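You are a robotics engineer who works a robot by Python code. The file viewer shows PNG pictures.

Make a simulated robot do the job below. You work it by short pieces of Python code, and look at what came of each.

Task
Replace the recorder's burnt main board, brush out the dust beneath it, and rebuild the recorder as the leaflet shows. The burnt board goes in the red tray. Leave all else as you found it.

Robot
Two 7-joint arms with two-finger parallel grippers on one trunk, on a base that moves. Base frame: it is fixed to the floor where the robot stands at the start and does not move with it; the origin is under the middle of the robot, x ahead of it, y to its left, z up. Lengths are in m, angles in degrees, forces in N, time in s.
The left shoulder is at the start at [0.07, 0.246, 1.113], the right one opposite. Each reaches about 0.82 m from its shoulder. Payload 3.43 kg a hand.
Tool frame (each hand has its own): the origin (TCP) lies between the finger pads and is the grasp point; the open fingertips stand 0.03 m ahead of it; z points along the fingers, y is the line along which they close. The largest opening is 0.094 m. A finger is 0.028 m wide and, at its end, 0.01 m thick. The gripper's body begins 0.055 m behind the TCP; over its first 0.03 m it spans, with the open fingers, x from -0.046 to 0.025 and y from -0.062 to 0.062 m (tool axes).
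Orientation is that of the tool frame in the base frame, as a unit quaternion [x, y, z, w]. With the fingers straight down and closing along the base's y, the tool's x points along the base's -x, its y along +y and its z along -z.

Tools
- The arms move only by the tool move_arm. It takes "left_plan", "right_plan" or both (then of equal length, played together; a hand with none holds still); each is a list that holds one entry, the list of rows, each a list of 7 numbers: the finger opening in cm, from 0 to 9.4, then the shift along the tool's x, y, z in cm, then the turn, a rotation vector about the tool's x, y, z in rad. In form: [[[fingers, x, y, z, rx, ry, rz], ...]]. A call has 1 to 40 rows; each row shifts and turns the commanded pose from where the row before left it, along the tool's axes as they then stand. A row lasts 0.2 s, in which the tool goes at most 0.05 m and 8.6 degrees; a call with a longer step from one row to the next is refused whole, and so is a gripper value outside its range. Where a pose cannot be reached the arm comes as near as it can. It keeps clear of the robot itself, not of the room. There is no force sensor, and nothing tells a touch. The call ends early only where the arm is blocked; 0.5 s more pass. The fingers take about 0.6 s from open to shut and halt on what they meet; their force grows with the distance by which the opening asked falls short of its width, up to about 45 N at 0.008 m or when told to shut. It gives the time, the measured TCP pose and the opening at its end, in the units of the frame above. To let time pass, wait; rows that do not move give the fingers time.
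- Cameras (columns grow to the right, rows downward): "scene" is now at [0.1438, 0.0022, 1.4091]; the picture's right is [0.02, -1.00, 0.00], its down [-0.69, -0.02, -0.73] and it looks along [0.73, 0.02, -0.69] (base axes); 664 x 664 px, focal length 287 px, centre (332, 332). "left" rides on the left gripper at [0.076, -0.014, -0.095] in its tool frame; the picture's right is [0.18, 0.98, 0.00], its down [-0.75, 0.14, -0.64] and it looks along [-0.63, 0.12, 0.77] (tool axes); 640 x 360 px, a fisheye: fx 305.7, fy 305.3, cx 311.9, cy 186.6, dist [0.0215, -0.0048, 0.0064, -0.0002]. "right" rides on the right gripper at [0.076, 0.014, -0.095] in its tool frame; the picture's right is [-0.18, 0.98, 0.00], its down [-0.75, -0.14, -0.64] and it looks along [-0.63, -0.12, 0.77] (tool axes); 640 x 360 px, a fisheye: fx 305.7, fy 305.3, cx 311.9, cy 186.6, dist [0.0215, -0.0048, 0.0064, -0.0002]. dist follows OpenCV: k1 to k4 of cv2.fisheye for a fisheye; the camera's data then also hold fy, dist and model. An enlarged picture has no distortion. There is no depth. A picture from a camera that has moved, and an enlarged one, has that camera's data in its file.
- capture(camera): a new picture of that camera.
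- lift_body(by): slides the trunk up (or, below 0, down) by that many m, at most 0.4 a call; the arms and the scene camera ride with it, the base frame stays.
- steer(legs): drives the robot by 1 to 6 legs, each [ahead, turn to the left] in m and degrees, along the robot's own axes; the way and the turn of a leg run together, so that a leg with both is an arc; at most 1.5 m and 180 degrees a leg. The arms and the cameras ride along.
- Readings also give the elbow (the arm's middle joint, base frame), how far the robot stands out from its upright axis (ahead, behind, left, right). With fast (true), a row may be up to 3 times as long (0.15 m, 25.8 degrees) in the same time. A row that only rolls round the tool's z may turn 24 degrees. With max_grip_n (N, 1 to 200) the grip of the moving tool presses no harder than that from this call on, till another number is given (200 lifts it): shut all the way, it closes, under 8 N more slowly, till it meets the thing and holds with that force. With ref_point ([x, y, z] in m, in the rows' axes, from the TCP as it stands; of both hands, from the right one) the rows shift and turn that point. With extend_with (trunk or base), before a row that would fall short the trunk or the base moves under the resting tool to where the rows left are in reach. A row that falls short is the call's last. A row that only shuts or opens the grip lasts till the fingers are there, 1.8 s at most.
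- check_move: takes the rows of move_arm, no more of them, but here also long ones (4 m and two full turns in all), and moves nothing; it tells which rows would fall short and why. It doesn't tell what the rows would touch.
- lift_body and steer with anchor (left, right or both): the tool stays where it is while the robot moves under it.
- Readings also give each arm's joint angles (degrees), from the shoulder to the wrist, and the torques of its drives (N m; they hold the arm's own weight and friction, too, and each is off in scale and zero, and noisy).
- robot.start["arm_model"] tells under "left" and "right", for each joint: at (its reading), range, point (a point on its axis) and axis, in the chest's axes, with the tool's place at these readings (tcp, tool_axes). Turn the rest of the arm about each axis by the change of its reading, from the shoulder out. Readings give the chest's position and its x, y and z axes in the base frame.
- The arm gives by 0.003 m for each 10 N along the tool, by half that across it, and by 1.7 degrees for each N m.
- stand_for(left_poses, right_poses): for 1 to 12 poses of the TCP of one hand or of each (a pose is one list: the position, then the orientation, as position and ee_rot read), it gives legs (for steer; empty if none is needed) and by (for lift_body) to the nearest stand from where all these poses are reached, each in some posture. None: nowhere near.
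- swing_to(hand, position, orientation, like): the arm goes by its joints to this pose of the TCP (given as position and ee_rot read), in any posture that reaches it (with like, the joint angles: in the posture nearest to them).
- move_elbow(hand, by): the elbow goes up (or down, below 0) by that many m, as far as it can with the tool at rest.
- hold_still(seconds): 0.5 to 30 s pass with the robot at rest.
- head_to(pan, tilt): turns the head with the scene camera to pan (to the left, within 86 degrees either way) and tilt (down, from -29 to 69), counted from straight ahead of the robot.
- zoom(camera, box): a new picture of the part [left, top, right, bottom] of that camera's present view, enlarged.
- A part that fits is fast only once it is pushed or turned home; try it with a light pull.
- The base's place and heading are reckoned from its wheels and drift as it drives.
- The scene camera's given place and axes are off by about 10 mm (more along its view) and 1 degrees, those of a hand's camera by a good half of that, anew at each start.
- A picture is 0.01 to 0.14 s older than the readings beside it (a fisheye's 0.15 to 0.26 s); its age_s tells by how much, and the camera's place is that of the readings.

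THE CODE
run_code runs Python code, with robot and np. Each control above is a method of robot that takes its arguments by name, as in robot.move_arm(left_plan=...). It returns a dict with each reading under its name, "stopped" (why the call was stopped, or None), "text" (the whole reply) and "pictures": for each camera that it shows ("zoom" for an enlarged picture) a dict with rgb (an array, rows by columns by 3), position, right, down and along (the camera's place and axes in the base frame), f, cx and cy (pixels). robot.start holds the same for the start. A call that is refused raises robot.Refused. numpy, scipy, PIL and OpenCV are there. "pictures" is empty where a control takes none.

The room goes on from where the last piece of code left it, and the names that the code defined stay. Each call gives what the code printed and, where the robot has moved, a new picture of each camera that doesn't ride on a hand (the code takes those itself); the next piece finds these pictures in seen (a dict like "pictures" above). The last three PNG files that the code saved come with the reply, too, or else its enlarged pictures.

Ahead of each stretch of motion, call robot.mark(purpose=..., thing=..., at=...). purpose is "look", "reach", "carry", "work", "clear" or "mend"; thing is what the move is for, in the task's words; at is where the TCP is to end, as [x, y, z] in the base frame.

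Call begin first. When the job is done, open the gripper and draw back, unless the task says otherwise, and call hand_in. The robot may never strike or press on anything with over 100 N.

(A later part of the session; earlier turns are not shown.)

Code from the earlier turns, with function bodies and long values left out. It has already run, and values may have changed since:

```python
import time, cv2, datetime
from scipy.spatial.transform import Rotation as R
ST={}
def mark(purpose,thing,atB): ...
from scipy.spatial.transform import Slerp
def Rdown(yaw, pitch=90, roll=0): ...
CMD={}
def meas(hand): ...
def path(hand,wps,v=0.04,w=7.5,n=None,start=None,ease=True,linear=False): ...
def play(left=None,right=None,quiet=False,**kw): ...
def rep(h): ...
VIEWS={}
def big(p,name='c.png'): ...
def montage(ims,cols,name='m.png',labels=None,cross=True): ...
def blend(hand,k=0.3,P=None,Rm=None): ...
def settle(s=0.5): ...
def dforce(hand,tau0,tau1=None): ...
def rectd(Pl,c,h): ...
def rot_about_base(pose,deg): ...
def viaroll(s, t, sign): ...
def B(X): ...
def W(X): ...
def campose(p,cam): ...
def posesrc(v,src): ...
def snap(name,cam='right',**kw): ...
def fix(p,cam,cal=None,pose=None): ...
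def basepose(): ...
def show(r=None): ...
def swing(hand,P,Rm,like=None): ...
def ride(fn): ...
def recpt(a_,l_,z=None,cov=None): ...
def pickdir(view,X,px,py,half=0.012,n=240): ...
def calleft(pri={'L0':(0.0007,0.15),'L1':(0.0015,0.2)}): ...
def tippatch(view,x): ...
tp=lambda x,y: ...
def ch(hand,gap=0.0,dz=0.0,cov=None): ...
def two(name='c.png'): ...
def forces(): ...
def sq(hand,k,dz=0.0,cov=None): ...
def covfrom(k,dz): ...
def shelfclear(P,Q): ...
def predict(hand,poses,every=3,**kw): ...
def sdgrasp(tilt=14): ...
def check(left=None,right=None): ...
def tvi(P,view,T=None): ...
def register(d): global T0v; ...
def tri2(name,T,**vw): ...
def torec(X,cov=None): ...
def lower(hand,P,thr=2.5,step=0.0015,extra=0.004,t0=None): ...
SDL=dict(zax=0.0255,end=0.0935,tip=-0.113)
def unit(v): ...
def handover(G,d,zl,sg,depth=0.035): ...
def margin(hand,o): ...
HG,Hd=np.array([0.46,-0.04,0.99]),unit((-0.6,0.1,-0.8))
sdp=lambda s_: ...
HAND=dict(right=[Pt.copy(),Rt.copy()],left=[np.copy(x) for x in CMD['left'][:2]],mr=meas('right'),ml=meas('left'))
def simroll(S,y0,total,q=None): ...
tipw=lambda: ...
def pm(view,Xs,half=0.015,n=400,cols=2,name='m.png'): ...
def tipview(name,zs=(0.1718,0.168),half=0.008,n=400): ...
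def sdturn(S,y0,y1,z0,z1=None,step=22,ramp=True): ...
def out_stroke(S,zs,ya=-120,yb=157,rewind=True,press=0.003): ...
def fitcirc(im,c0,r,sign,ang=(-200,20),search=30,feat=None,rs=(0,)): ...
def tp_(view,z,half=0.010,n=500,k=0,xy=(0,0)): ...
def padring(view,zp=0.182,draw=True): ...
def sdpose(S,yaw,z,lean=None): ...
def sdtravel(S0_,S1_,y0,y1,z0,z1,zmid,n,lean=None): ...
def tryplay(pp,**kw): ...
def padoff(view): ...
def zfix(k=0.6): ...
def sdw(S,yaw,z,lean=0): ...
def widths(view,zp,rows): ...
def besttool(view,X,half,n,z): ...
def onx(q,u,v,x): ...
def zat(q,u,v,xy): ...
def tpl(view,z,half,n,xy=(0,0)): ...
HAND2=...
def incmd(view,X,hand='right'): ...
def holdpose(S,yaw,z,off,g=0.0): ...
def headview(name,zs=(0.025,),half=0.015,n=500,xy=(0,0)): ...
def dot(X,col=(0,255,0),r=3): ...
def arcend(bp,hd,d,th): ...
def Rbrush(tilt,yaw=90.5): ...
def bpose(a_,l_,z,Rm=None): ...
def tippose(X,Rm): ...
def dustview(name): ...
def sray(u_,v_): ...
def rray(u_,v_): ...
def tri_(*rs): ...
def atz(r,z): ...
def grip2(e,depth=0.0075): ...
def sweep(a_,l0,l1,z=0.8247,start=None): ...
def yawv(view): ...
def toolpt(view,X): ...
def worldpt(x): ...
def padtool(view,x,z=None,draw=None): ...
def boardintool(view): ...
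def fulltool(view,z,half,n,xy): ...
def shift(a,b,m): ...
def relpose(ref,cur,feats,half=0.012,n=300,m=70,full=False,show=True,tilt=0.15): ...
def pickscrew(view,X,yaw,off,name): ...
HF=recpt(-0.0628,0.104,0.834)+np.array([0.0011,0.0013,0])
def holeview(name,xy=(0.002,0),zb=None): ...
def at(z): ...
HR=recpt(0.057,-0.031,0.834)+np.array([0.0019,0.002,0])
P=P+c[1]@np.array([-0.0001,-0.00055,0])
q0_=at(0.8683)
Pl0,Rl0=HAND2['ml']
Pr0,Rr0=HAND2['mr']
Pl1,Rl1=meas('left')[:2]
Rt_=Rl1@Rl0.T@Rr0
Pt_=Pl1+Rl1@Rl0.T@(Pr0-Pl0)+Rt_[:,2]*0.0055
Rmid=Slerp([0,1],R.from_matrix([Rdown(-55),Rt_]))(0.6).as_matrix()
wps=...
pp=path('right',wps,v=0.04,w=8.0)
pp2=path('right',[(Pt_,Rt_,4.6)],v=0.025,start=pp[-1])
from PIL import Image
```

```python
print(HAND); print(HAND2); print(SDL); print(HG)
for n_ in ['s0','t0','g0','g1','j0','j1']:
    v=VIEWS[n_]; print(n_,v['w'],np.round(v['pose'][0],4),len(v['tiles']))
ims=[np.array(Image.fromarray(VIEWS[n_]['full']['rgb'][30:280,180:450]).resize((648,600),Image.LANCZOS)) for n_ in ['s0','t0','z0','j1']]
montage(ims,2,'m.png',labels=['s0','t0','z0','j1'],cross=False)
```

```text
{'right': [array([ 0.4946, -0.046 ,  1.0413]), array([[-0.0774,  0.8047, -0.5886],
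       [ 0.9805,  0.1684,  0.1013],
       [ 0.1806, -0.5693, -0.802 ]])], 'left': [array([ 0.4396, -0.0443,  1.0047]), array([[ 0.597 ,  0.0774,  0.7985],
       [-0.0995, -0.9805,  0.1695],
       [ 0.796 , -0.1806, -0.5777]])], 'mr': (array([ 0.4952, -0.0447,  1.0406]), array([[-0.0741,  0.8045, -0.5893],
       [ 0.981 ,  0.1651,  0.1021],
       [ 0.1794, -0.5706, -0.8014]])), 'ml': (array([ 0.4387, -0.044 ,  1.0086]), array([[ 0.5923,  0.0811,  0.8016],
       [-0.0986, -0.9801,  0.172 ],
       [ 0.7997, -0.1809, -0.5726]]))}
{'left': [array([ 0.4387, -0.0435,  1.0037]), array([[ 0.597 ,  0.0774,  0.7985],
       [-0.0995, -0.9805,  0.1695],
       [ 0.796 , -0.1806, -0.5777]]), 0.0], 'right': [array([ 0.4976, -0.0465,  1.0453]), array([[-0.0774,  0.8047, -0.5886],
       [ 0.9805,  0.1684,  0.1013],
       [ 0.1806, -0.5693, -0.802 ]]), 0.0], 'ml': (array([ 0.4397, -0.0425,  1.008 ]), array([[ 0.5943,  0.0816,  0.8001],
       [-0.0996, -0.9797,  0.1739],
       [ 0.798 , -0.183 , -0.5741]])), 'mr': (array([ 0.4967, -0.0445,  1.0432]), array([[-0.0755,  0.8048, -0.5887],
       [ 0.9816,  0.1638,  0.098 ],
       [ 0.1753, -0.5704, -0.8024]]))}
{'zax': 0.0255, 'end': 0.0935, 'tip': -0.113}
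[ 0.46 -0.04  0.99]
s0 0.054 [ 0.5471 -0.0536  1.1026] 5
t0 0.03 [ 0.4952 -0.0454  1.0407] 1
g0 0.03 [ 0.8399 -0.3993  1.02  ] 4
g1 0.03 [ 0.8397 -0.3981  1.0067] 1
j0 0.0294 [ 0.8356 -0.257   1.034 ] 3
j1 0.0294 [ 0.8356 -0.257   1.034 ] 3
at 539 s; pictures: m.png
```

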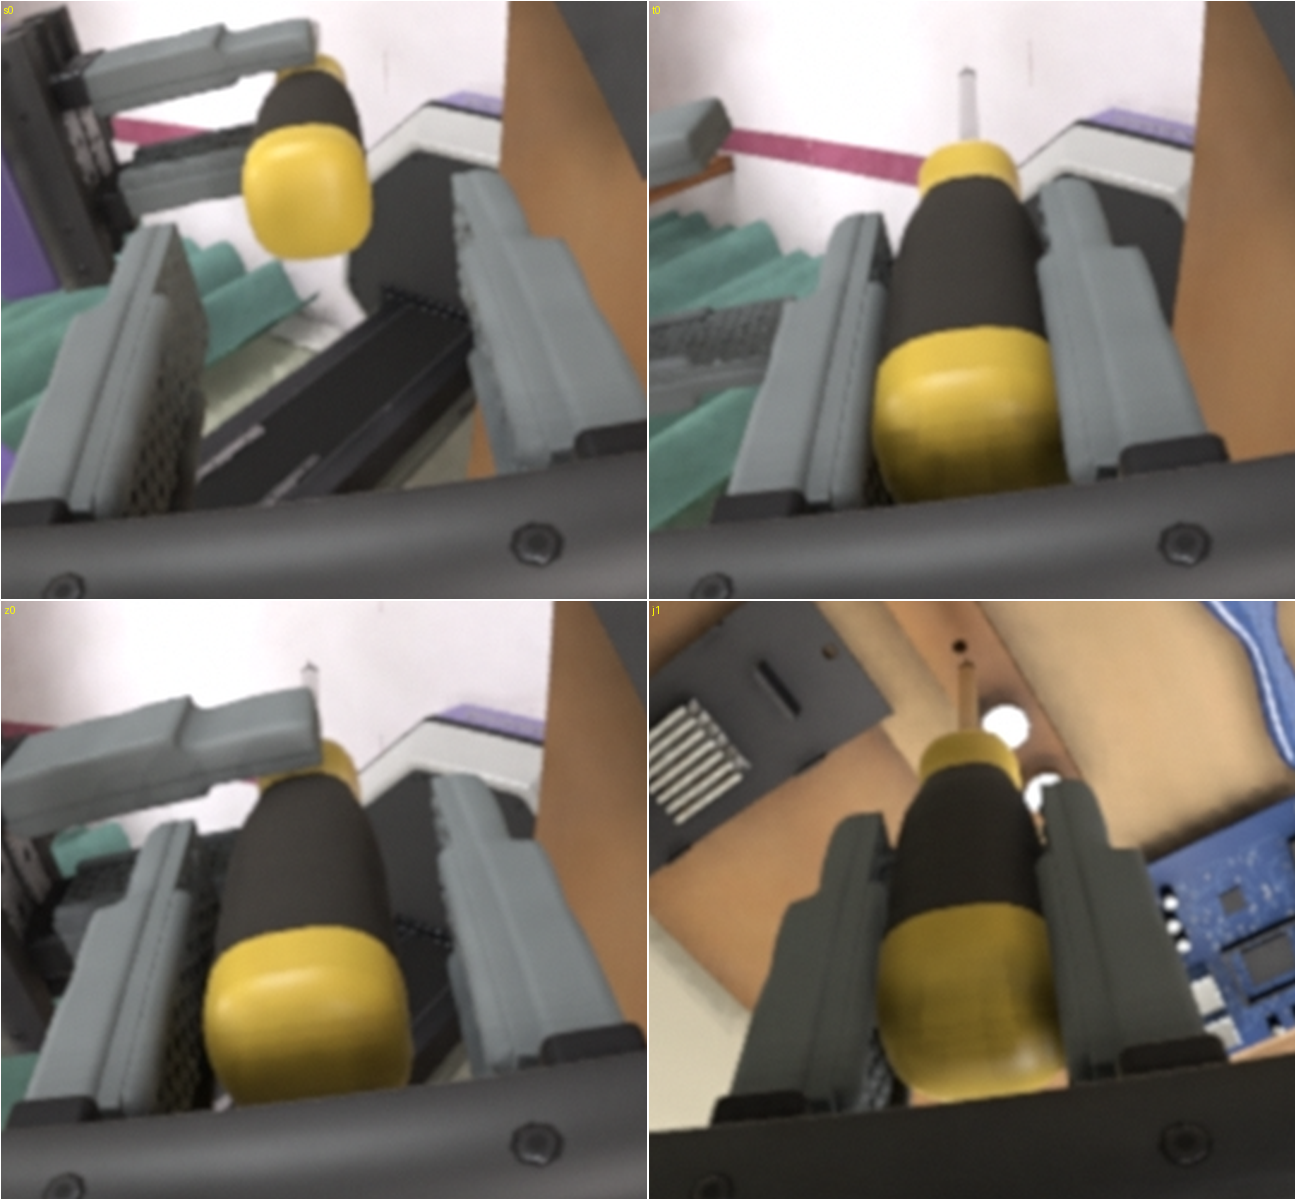

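```python
ims=tipview('z1',zs=(0.1718,),half=0.010,n=500)
a_=tp_('t0',0.1718)
montage([a_,ims[0]],2,'m.png',labels=['t0','z1'])
```

```text
at 539 s; pictures: m.png
```

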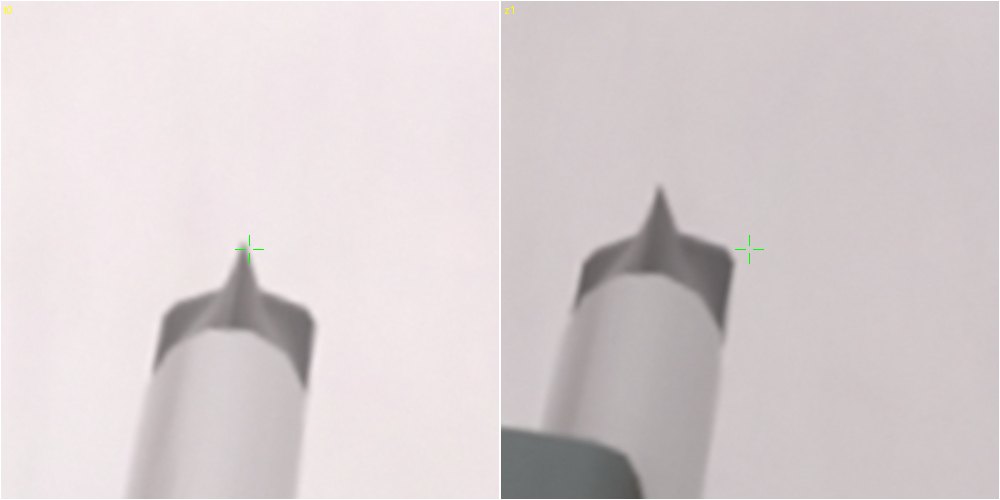

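```python
names=['t0','g0','g1','g5','i0','i2','j0','z1']
ims=[]
for n_ in names:
    best=None
    for k in range(len(VIEWS[n_]['tiles'])):
        try:
            im=tp_(n_,0.1718,0.008,320,k)
        except Exception as e: continue
        s=(im.sum(-1)>0).mean()
        if best is None or s>best[0]+0.01: best=(s,im)
    ims.append(best[1])
montage(ims,4,'m.png',labels=names)
```

```text
at 539 s; pictures: m.png
```

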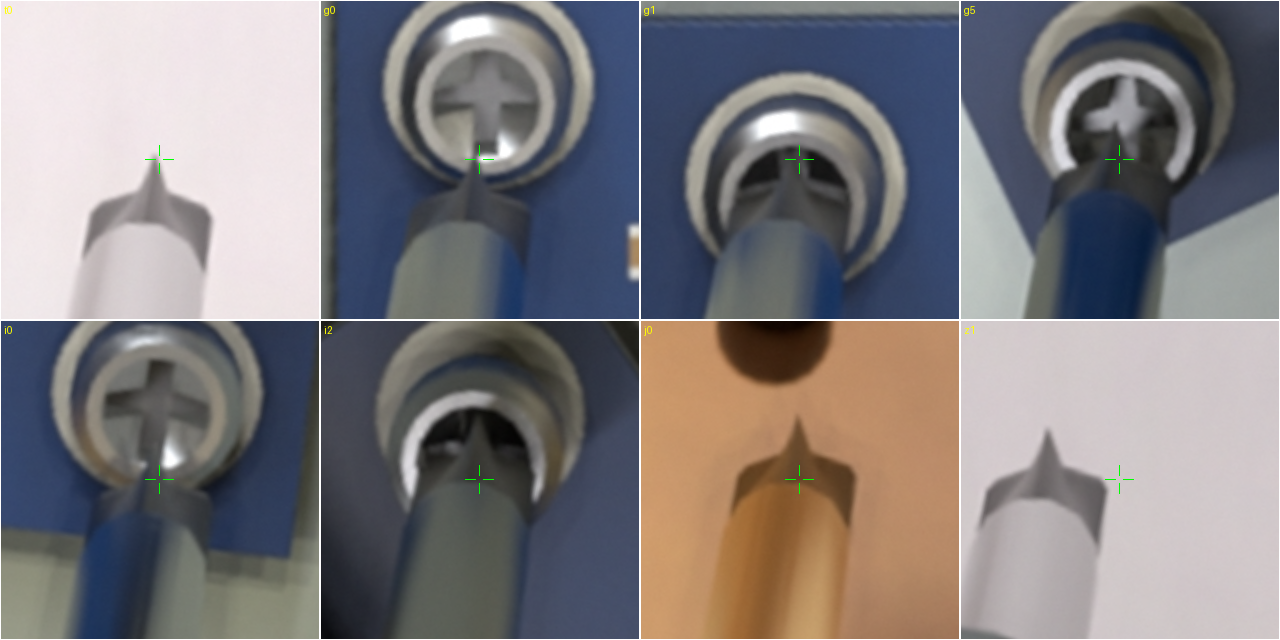

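```python
c=CMD['right']
Pn=c[0]+c[1]@np.array([0,-0.0014,0]); Rn=c[1]@R.from_rotvec([np.radians(0.5),0,0]).as_matrix()
mark('reach','screwdriver',Pn)
play(right=[(Pn,Rn,3.6),(Pn,Rn,0.0)],max_grip_n=200)
HAND3={'right':[np.array(CMD['right'][0]),np.array(CMD['right'][1]),0.0],'left':[np.array(CMD['left'][0]),np.array(CMD['left'][1]),0.0],'mr':meas('right'),'ml':meas('left')}
print(ST['right_width'])
l=CMD['left']
if 0.027<ST['right_width']<0.033:
    Pl=l[0]-l[1][:,2]*0.06
    mark('clear','screwdriver',Pl)
    play(left=[(l[0],l[1],5.0)]+path('left',[(Pl,l[1],5.0)],n=4,start=(l[0],l[1],5.0)))
ims=tipview('z2',zs=(0.1718,),half=0.010,n=500)
montage([tp_('t0',0.1718),ims[0]],2,'m.png',labels=['t0','z2'])
big(VIEWS['z2']['full'])
```

```text
right t 539.2 P [ 0.493  -0.0397  1.0381] err mm [ 1.1  0.1 -1.5] deg [-0.13  0.11  0.08] w 0.0295 
   q [141.3, -11.0, -40.3, 104.9, 95.3, -101.9, 139.9] tau [13.09, -3.52, -3.8, -4.75, 0.44, -0.25, -0.01] elbow [ 0.3767 -0.2388  1.3628]
0.0295
left t 540.9 P [ 0.391  -0.0501  1.0416] err mm [-0.2 -2.5  0.6] deg [0.21 0.18 0.02] w 0.05 
   q [96.4, 9.2, 84.1, 94.6, 72.5, 35.9, -4.6] tau [16.82, 1.01, 11.3, 0.85, -0.19, -0.56, 0.25] elbow [-0.0926 -0.1331  1.1771]
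at 541 s; pictures: scene, m.png, c.png
```

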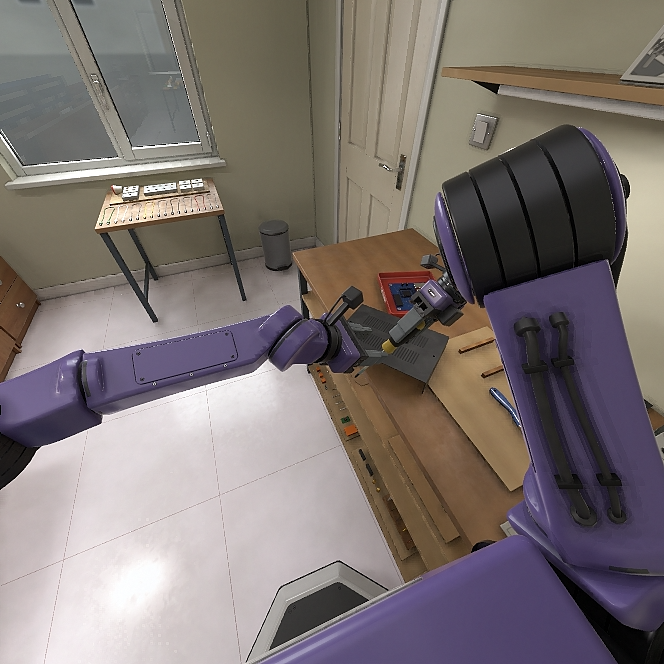

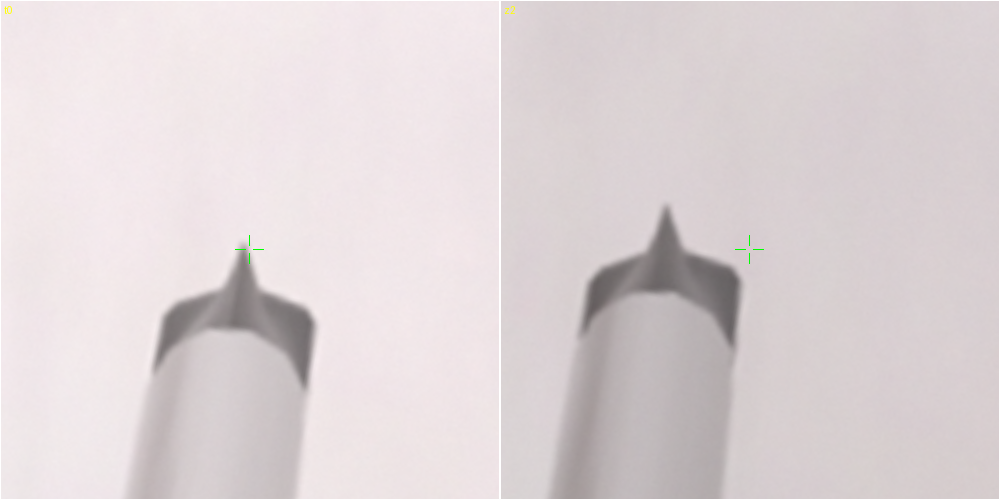

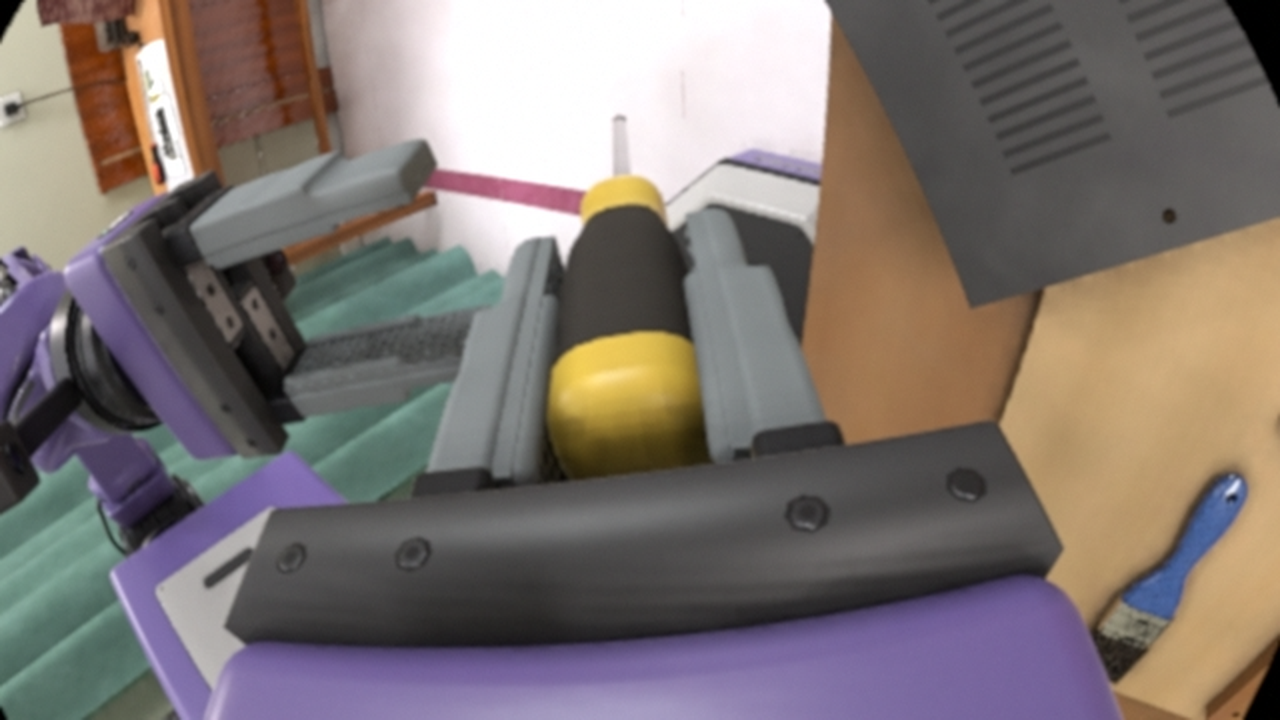

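```python
TO=np.array([0.0001,-0.0033,0.1718]); TIP=0.1718; LEAN=0.0
print(HF,HR)
Sf=np.array([0.8414,-0.3972])
e1=sdpose(Sf,158,1.021)
wps=[((0.62,-0.14,1.088),Rdown(-70),0.0),((0.72,-0.255,1.082),Rdown(20),0.0),((0.825,-0.38,1.07),Rdown(120),0.0),(sdpose(Sf,152,1.045)[0],Rdown(150),0.0),e1]
pp=path('right',wps,v=0.04,w=8.2)
print(len(pp))
for p in pp[::2]: print(np.round(p[0],3),'tip',np.round(p[0]+p[1]@TO,3))
o=predict('right',pp,every=4)
check(right=pp)
```

```text
[ 0.8412 -0.3974  0.834 ] [ 0.9697 -0.5243  0.834 ]
34
[ 0.508 -0.052  1.046] tip [ 0.412 -0.038  0.904]
[ 0.569 -0.098  1.073] tip [ 0.514 -0.093  0.91 ]
[ 0.615 -0.135  1.088] tip [ 0.605 -0.136  0.916]
[ 0.642 -0.162  1.088] tip [ 0.639 -0.164  0.916]
[ 0.662 -0.185  1.087] tip [ 0.66  -0.187  0.915]
[ 0.679 -0.205  1.086] tip [ 0.677 -0.208  0.914]
[ 0.693 -0.223  1.084] tip [ 0.693 -0.226  0.913]
[ 0.708 -0.241  1.083] tip [ 0.709 -0.244  0.911]
[ 0.725 -0.261  1.082] tip [ 0.726 -0.264  0.91 ]
[ 0.744 -0.283  1.08 ] tip [ 0.746 -0.285  0.909]
[ 0.763 -0.305  1.079] tip [ 0.766 -0.307  0.907]
[ 0.782 -0.327  1.078] tip [ 0.785 -0.328  0.906]
[ 0.799 -0.348  1.076] tip [ 0.802 -0.348  0.904]
[ 0.814 -0.366  1.073] tip [ 0.817 -0.366  0.901]
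[ 0.826 -0.381  1.07 ] tip [ 0.829 -0.38   0.898]
[ 0.836 -0.395  1.06 ] tip [ 0.838 -0.393  0.888]
[ 0.84  -0.4    1.035] tip [ 0.842 -0.397  0.863]
0 [ 142.  -13.  -43.  106.   93. -102.  138.] elbow [ 0.371 -0.24   1.364] wrist [ 0.611 -0.067  1.205] leaf 0.28 shelf 0.28 err 0.0
4 [144. -23. -60. 114.  71. -87. 114.] elbow [ 0.325 -0.258  1.366] wrist [ 0.625 -0.136  1.277] leaf 0.28 shelf 0.23 err 0.0054
8 [147. -17. -64. 117.  64. -80.  74.] elbow [ 0.354 -0.266  1.382] wrist [ 0.662 -0.185  1.277] leaf 0.269 shelf 0.197 err 0.0001
12 [151. -10. -66. 117.  55. -75.  37.] elbow [ 0.388 -0.285  1.4  ] wrist [ 0.693 -0.223  1.274] leaf 0.242 shelf 0.173 err 0.0001
16 [158.  -3. -68. 116.  45. -71.   3.] elbow [ 0.427 -0.315  1.416] wrist [ 0.725 -0.261  1.272] leaf 0.221 shelf 0.151 err 0.0001
20 [166.   6. -72. 113.  32. -67. -29.] elbow [ 0.47  -0.359  1.425] wrist [ 0.763 -0.305  1.269] leaf 0.211 shelf 0.13 err 0.0001
24 [170.  13. -77. 108.  27. -67. -65.] elbow [ 0.504 -0.385  1.421] wrist [ 0.799 -0.348  1.266] leaf 0.214 shelf 0.11 err 0.0001
28 [ 170.   18.  -82.  103.   28.  -68. -102.] elbow [ 0.527 -0.39   1.413] wrist [ 0.826 -0.381  1.26 ] leaf 0.22 shelf 0.101 err 0.0001
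32 [ 170.   24.  -84.  102.   26.  -63. -139.] elbow [ 0.554 -0.394  1.4  ] wrist [ 0.84  -0.4    1.225] leaf 0.2 shelf 0.126 err 0.0001
33 [ 170.   25.  -84.  103.   26.  -60. -144.] elbow [ 0.56  -0.394  1.396] wrist [ 0.84  -0.4    1.211] leaf 0.19 shelf 0.135 err 0.0001
every row is in reach
at 541 s; pictures: scene
```

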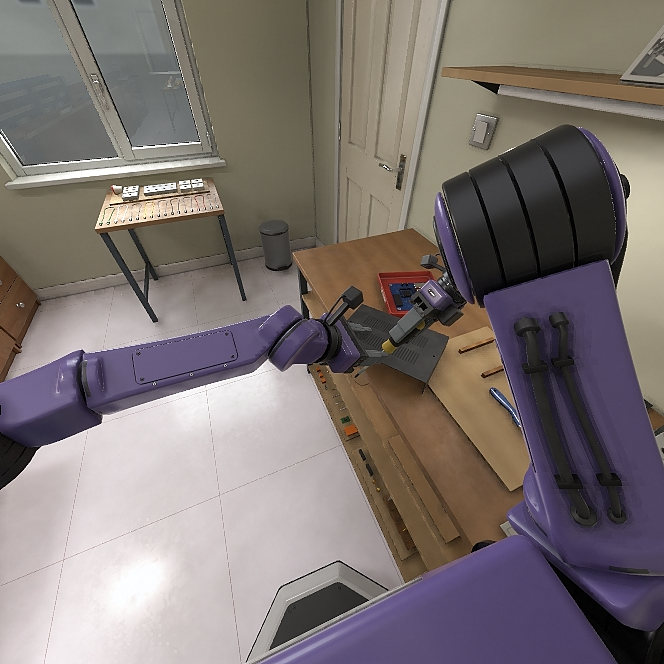

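```python
wps=[((0.63,-0.15,1.085),Rdown(-66),0.0),((0.725,-0.26,1.08),Rdown(20),0.0),((0.825,-0.38,1.068),Rdown(120),0.0),(sdpose(Sf,152,1.045)[0],Rdown(150),0.0),e1]
pp=path('right',wps,v=0.04,w=8.2)
mark('carry','screwdriver',e1[0])
r=play(right=pp)
ims=tipview('A0',zs=(0.1718,),half=0.010,n=500)
S_,o=padoff('A0')
montage([ims[0],o],2,'m.png',labels=['tip','pad'])
big(VIEWS['A0']['full'])
```

```text
right t 548.3 P [ 0.84   -0.3999  1.0199] err mm [-0.1  0.3 -1.1] deg [0.   0.   0.43] w 0.0295 
   q [156.0, 24.2, -86.6, 102.6, 45.5, -64.8, -155.4] tau [2.9, -13.68, -3.0, -6.07, 0.07, -0.01, 0.02] elbow [ 0.5539 -0.3366  1.3802]
A0 pad in tool [ -2.28  -0.15 186.45] score 1.7 S [ 0.838  -0.3992] head h 2.89 dy -1.08 z read-cmd -1.1
at 548 s; pictures: scene, m.png, c.png
```

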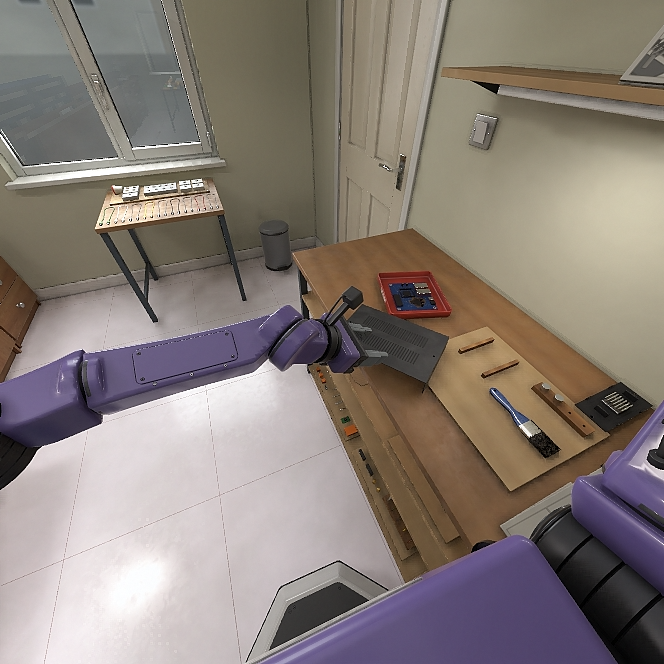

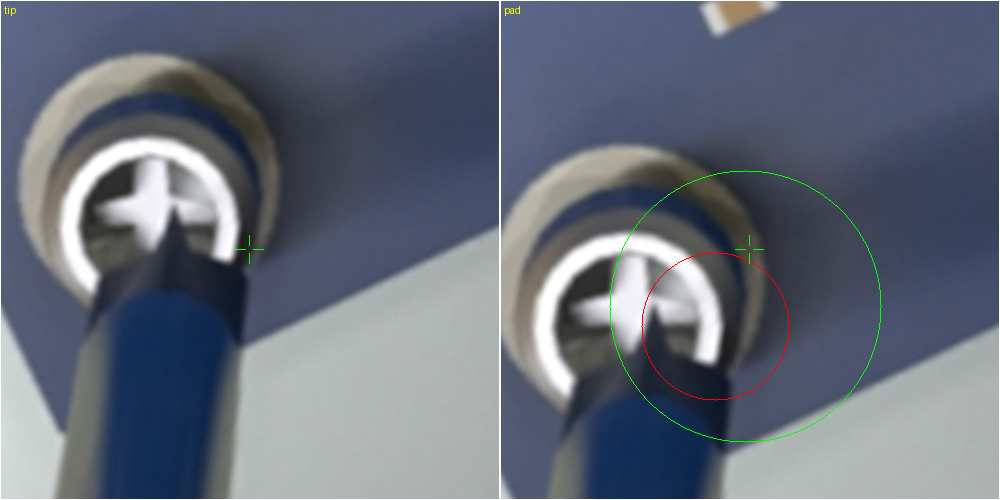

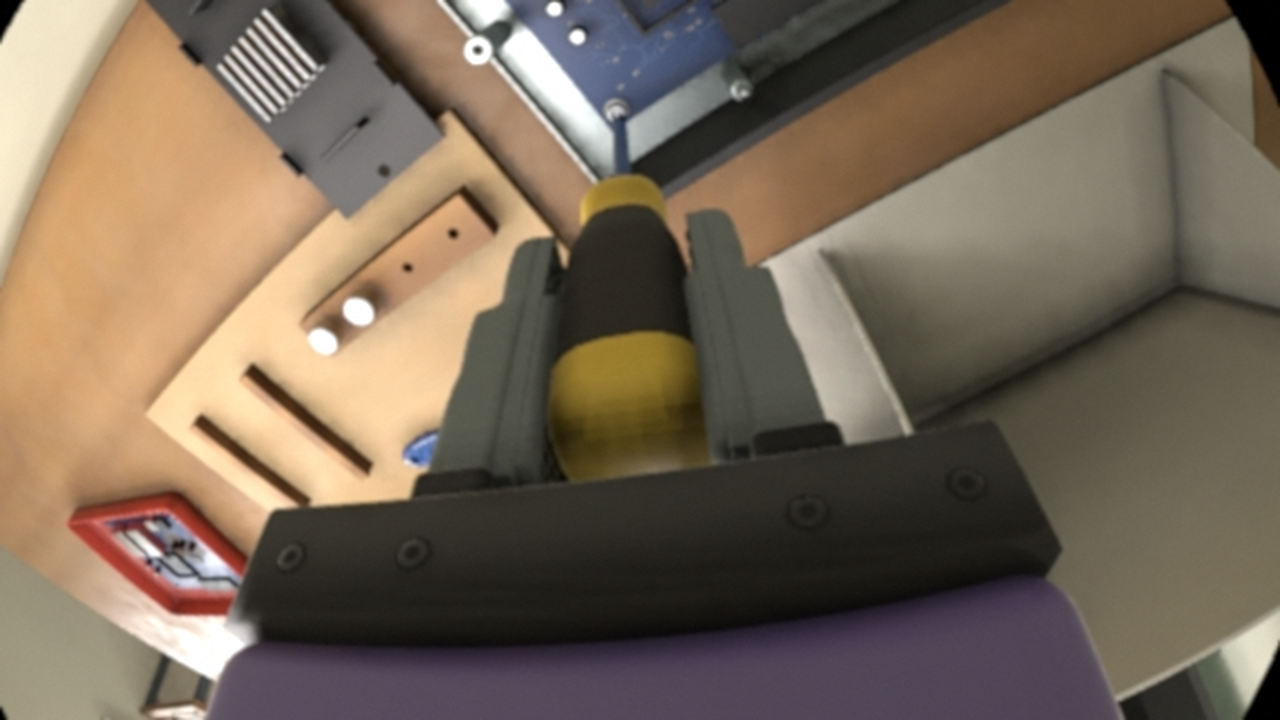

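```python
print([ (j['range']) for j in robot.start['arm_model']['right']['joints']] if 'joints' in robot.start['arm_model']['right'] else robot.start['arm_model']['right'].keys())
def padoff(view,c0=(250,235)):
    zp=(meas('right')[0][2]+CMD['right'][0][2])/2-0.834
    xy=(TO[0],TO[1])
    im=tp_(view,zp,xy=xy); f=im.astype(float)
    s1,c1=fitcirc(im,c0,138,-1,ang=(-190,10),search=80,feat=(f[...,0]+f[...,1])/2-f[...,2]*0.8,rs=(-2,-1,0,1,2))
    s2,c2=fitcirc(im,(c1[0]-5,c1[1]+40),73,+1,ang=(-200,20),search=24,rs=(-1.5,0,1.5))
    pt=np.array([xy[0]-(c1[1]-249.5)/25000,xy[1]+(c1[0]-249.5)/25000,zp])
    X=CMD['right'][0]+CMD['right'][1]@pt
    d=(c2[:2]-c1[:2])/25
    o=im.copy(); cv2.circle(o,(int(c1[0]),int(c1[1])),int(c1[2]),(0,255,0),1); cv2.circle(o,(int(c2[0]),int(c2[1])),int(c2[2]),(255,0,0),1)
    print(view,'pad in tool',np.round(pt*1000,2),'score',round(s1,1),'S',np.round(X[:2],4),'head h',round(d[1]/0.076*(zp+0.095),2),'dy',round(d[0]+d[1]*14/76,2),'z read-cmd',round((meas('right')[0][2]-CMD['right'][0][2])*1000,1))
    return X[:2],o
S_,o=padoff('A0')
montage([o,tp_('A0',0.1718,xy=TO[:2]),tp_('A0',0.1795,xy=TO[:2])],3,'m.png')
```

```text
dict_keys(['at', 'range', 'point', 'axis', 'slides', 'tcp', 'tool_axes'])
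A0 pad in tool [ -1.32  -4.89 186.45] score 19.4 S [ 0.8407 -0.3952] head h 6.33 dy 0.23 z read-cmd -1.1
at 548 s; pictures: m.png
```

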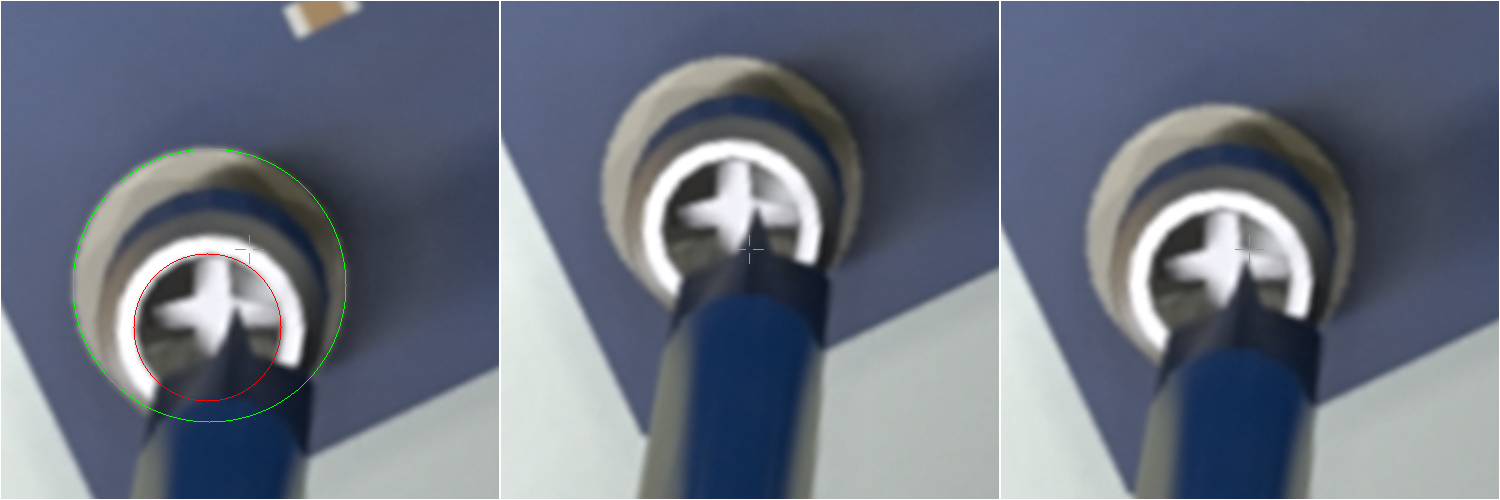

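```python
print(robot.start['arm_model']['right']['range'])
TO=np.array([0.0001,-0.0032,0.1718])
SF2=np.array([0.8408,-0.3954])
def in_stroke(S,zs,ya=158,yb=-120,rewind=True,press=0.003,enter=True):
    pp=[sdpose(S,ya,zs+0.004),sdpose(S,ya,zs-0.0005),sdpose(S,ya,zs-press)] if enter else []
    pp+=sdturn(S,ya,yb,zs-press,zs-press-0.0005,step=22)
    if rewind is not None:
        pp+=[sdpose(S,yb+2,zs+0.003),sdpose(S,yb+2,zs+0.009)]
    if rewind: pp+=sdturn(S,yb+2,ya,zs+0.0105,step=23.5)
    return pp
mark('work','front Phillips screw',sdpose(SF2,158,1.0075)[0])
tau0=list(ST['right_joint torques'])
zs=1.0110
pp=[sdpose(SF2,158,zs+0.004),sdpose(SF2,158,zs-0.0005),sdpose(SF2,158,zs-0.003)]
play(right=pp)
print('F',np.round(dforce('right',tau0),1))
ims=tipview('A1',zs=(0.1718,),half=0.010,n=500)
montage([tp_('A1',0.1718,xy=TO[:2]),tp_('g1',0.1718,xy=(-0.0014,-0.0002))],2,'m.png')
```

```text
[[-66.0, 170.0], [-23.0, 147.0], [-147.0, 147.0], [2.0, 144.0], [-164.0, 164.0], [-164.0, 164.0], [-172.0, 172.0]]
right t 549.3 P [ 0.8379 -0.3994  1.01  ] err mm [-1.6 -1.1  2. ] deg [ 0.13  0.34 -0.14] w 0.0295 
   q [155.7, 25.0, -85.5, 103.3, 45.1, -62.3, -156.6] tau [3.06, -11.41, -1.99, -4.37, 0.06, -0.06, -0.03] elbow [ 0.5584 -0.3366  1.3774]
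F [-0.5  0.4 -5.8]
at 549 s; pictures: scene, m.png
```

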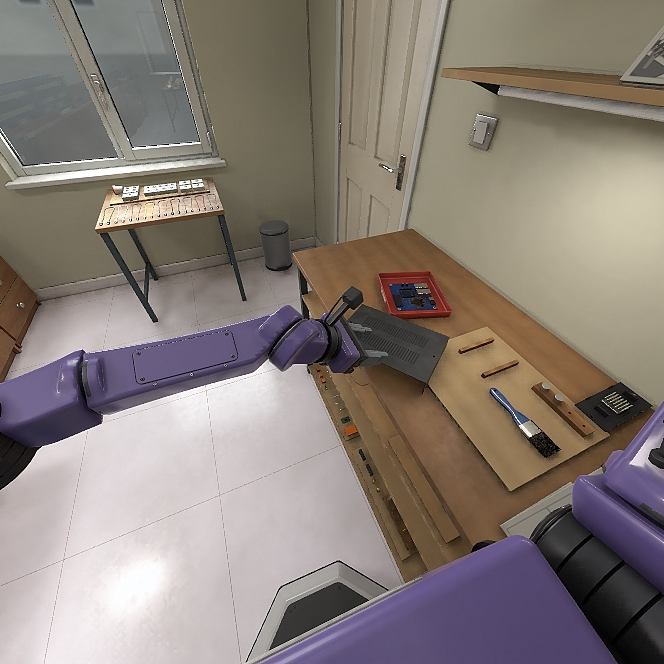

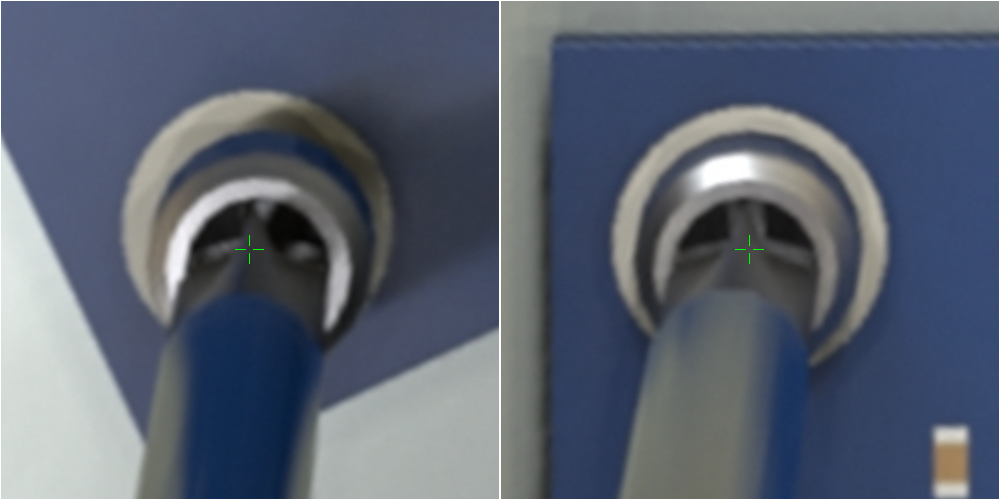

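```python
pp=in_stroke(SF2,zs,enter=False)
ok=tryplay(pp)
if ok:
    ims=tipview('A2',zs=(0.1718,),half=0.010,n=500)
    S_,o=padoff('A2')
    montage([o,tp_('A2',0.1718,xy=TO[:2])],2,'m.png')
```

```text
right t 555.7 P [ 0.8395 -0.399   1.0211] err mm [ 0.  -0.6 -0.4] deg [ 0.11 -0.    0.09] w 0.0295 
   q [156.9, 23.9, -86.2, 102.7, 44.2, -64.2, -154.9] tau [3.51, -13.15, -3.33, -5.88, 0.02, 0.15, -0.04] elbow [ 0.5552 -0.3414  1.3824]
A2 pad in tool [  0.15  -2.33 187.3 ] score 18.7 S [ 0.8405 -0.3962] head h 5.27 dy 0.23 z read-cmd -0.4
at 556 s; pictures: scene, m.png
```

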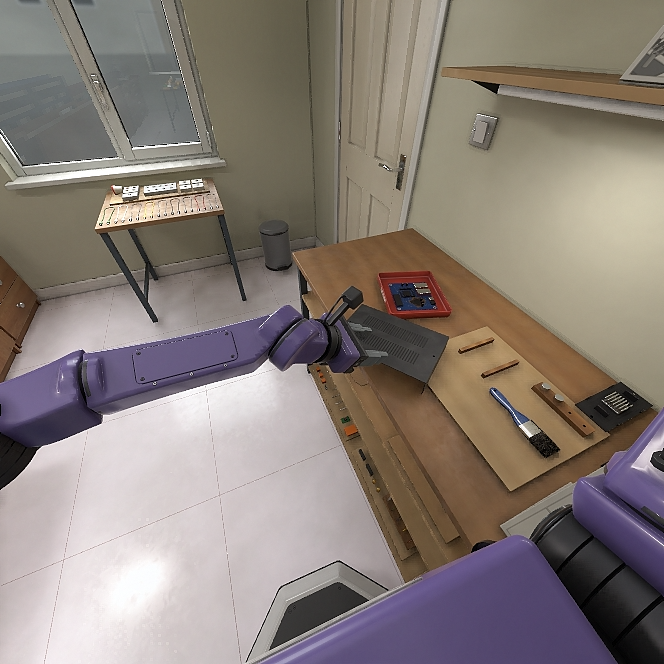

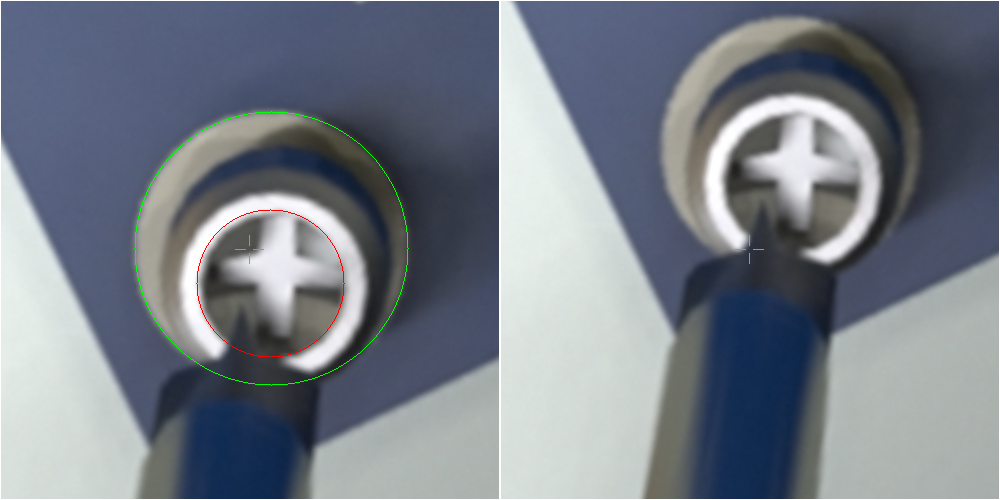

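```python
TO=np.array([0.0001,-0.0029,0.1718]); SF2=np.array([0.8406,-0.3960])
outs=[]
for k,zs in enumerate([1.0100,1.0094]):
    ok=tryplay(in_stroke(SF2,zs))
    if not ok: break
    tipview('A3%d'%k,zs=(0.1718,),half=0.010,n=500)
    S_,o=padoff('A3%d'%k); outs+=[o,tp_('A3%d'%k,0.1718,xy=TO[:2])]
    if np.linalg.norm(S_-SF2)>0.002: print('off'); break
montage(outs,2,'m.png')
```

```text
right t 562.5 P [ 0.8401 -0.3986  1.0208] err mm [0.6 0.  0.3] deg [-0.11  0.12 -0.03] w 0.0294 
   q [157.8, 24.0, -85.9, 102.6, 42.7, -64.1, -153.9] tau [2.95, -13.13, -3.08, -6.4, 0.1, -0.04, -0.03] elbow [ 0.5562 -0.3457  1.3811]
A30 pad in tool [  0.03  -3.17 186.65] score 18.3 S [ 0.8406 -0.3957] head h 4.45 dy 0.34 z read-cmd 0.3
right t 569.9 P [ 0.8403 -0.3974  1.0211] err mm [0.9 1.2 1.2] deg [0.   0.   0.09] w 0.0294 
   q [158.7, 24.1, -85.7, 102.5, 41.6, -63.8, -153.1] tau [3.08, -12.9, -3.07, -6.52, 0.02, -0.02, 0.02] elbow [ 0.5557 -0.3495  1.3841]
A31 pad in tool [  0.12  -1.94 186.5 ] score 18.6 S [ 0.8403 -0.3969] head h 4.82 dy 0.34 z read-cmd 1.2
at 570 s; pictures: scene, m.png
```

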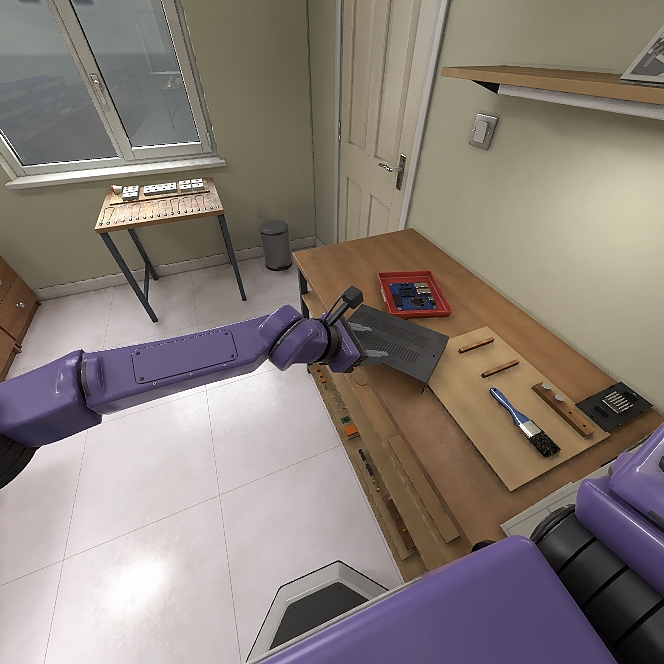

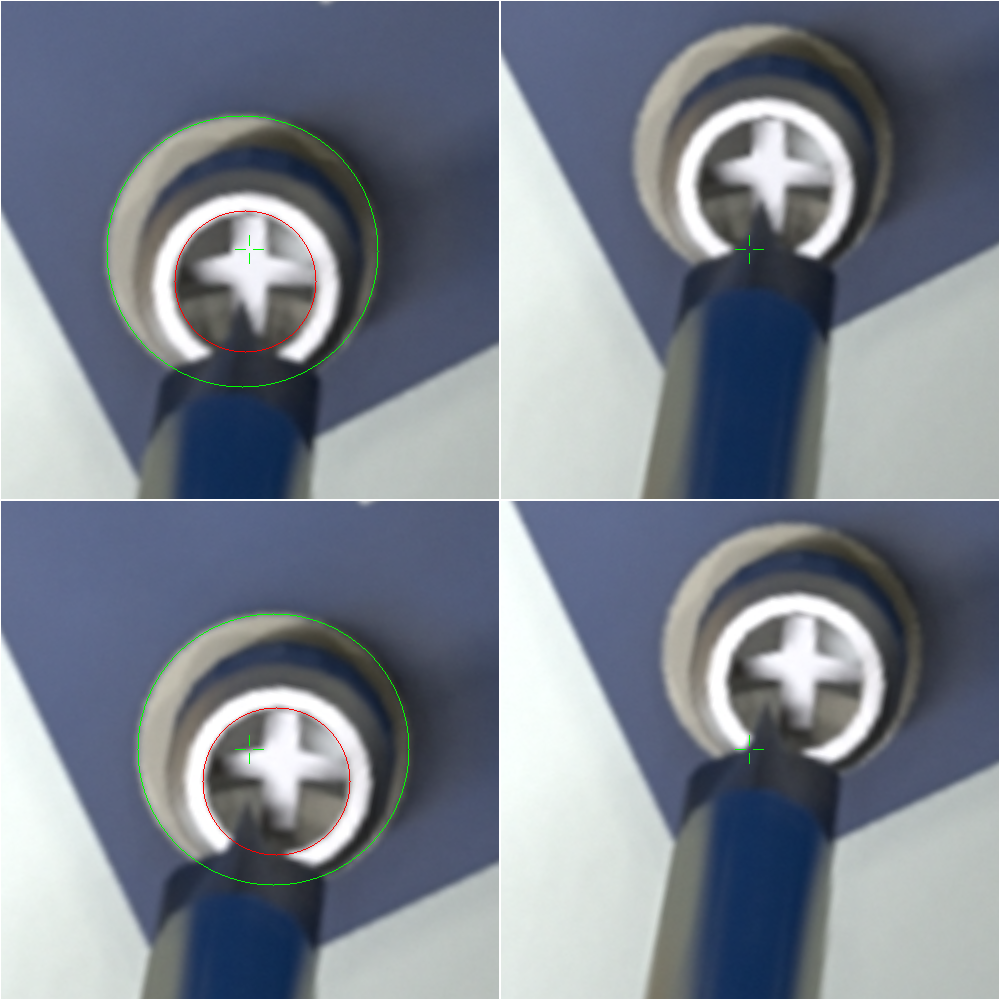

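```python
def padfit(view,xy=None,k=0,zp=None,c0=(250,245)):
    v=VIEWS[view]
    if zp is None: zp=(v['pose'][0][2]+v['cmd'][0][2])/2-0.834
    if xy is None: xy=TO[:2]
    im=tp_(view,zp,xy=xy,k=k); f=im.astype(float)
    s1,c1=fitcirc(im,c0,136,-1,ang=(-190,10),search=80,feat=(f[...,0]+f[...,1])/2-f[...,2]*0.8,rs=(0,))
    xy2=(xy[0]-(c1[1]-249.5)/25000,xy[1]+(c1[0]-249.5)/25000)
    im=tp_(view,zp,half=0.007,n=350,xy=xy2,k=k)
    return im,xy2,zp
names=['g0','g2','g3','g40','g41','g42','g5','i0','A0','A2','A30','A31']
ims=[]
for n_ in names:
    best=None
    for k in range(len(VIEWS[n_]['tiles'])):
        s=(tp_(n_,0.1718,0.008,100,k).sum(-1)>0).mean()
        if best is None or s>best[0]+0.01: best=(s,k)
    im,xy2,zp=padfit(n_,xy=(0,0) if n_[0]!='A' else None,k=best[1]); ims.append(im); print(n_,np.round(xy2,4),round(zp,4))
montage(ims,4,'m.png',labels=names)
```

```text
g0 [-0.0001 -0.0002] 0.1864
g2 [-0.0005 -0.0002] 0.1704
g3 [-0.0018 -0.0009] 0.1832
g40 [-0.0002 -0.0016] 0.1832
g41 [ 0.0002 -0.0005] 0.1834
g42 [ 0.0007 -0.0023] 0.184
g5 [ 0.0003 -0.0001] 0.1832
i0 [ 0.0007 -0.0008] 0.1859
A0 [-0.0013 -0.0049] 0.1864
A2 [ 0.0002 -0.0023] 0.1873
A30 [ 0.     -0.0032] 0.1866
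A31 [ 0.0001 -0.0019] 0.1865
at 570 s; pictures: m.png
```

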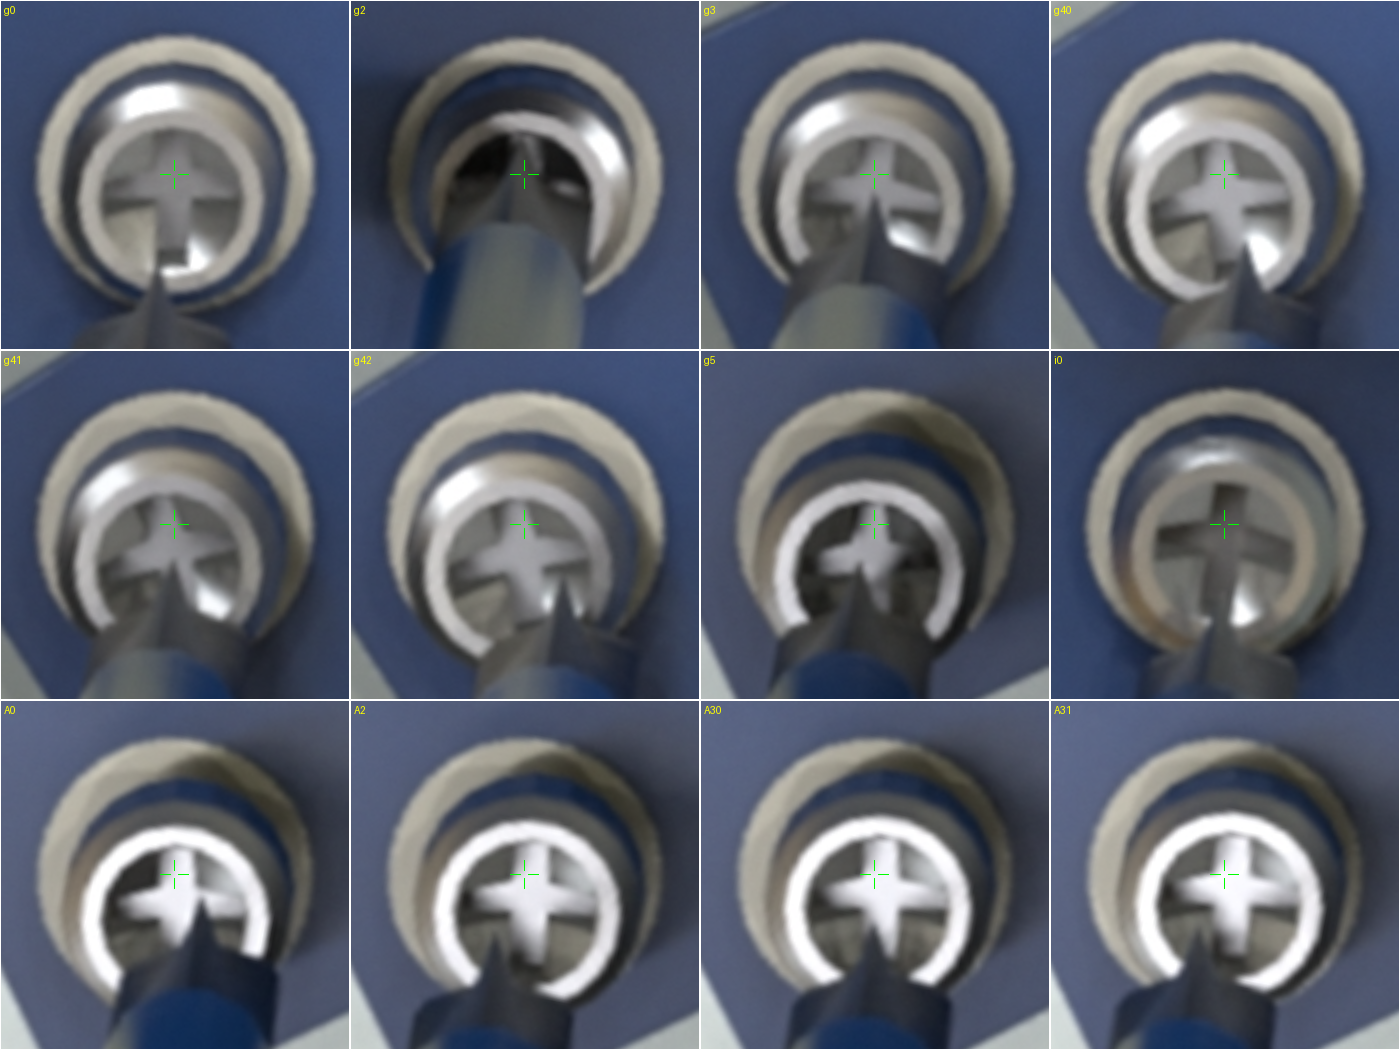

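```python
TO=np.array([0.0002,-0.0026,0.1722]); SF2=np.array([0.8405,-0.3963])
def t7(): 
    P,Rm=meas('right'); e=R.from_matrix(CMD['right'][1].T@Rm).as_rotvec()
    return ST['right_joint torques'][6],round(float(np.degrees(e[2])),2),round((P[2]-CMD['right'][0][2])*1000,1)
zs=1.0088
pp=[sdpose(SF2,158,zs+0.004),sdpose(SF2,158,zs-0.0005),sdpose(SF2,158,zs-0.003)]+sdturn(SF2,158,20,zs-0.003,zs-0.0033)
play(right=pp,quiet=True); print(t7(),ST['right_joint torques'])
if abs(t7()[0])<0.15:
    play(right=sdturn(SF2,20,-120,zs-0.0033,zs-0.0036),quiet=True); print(t7(),ST['right_joint torques'])
tipview('A4',zs=(0.1718,),half=0.010,n=500)
montage([tp_('A4',0.1718,xy=TO[:2]),padfit('A4')[0].repeat(1,0) if False else tp_('A4',CMD['right'][0][2]+0.003-0.834,xy=TO[:2])],2,'m.png')
```

```text
(0.05, -0.42, np.float64(2.0)) [6.12, -11.34, -5.19, -5.27, 0.52, -0.19, 0.05]
(-0.02, -0.16, np.float64(3.3)) [5.49, -9.38, -6.13, -4.57, 0.55, 0.32, -0.02]
at 575 s; pictures: scene, m.png
```

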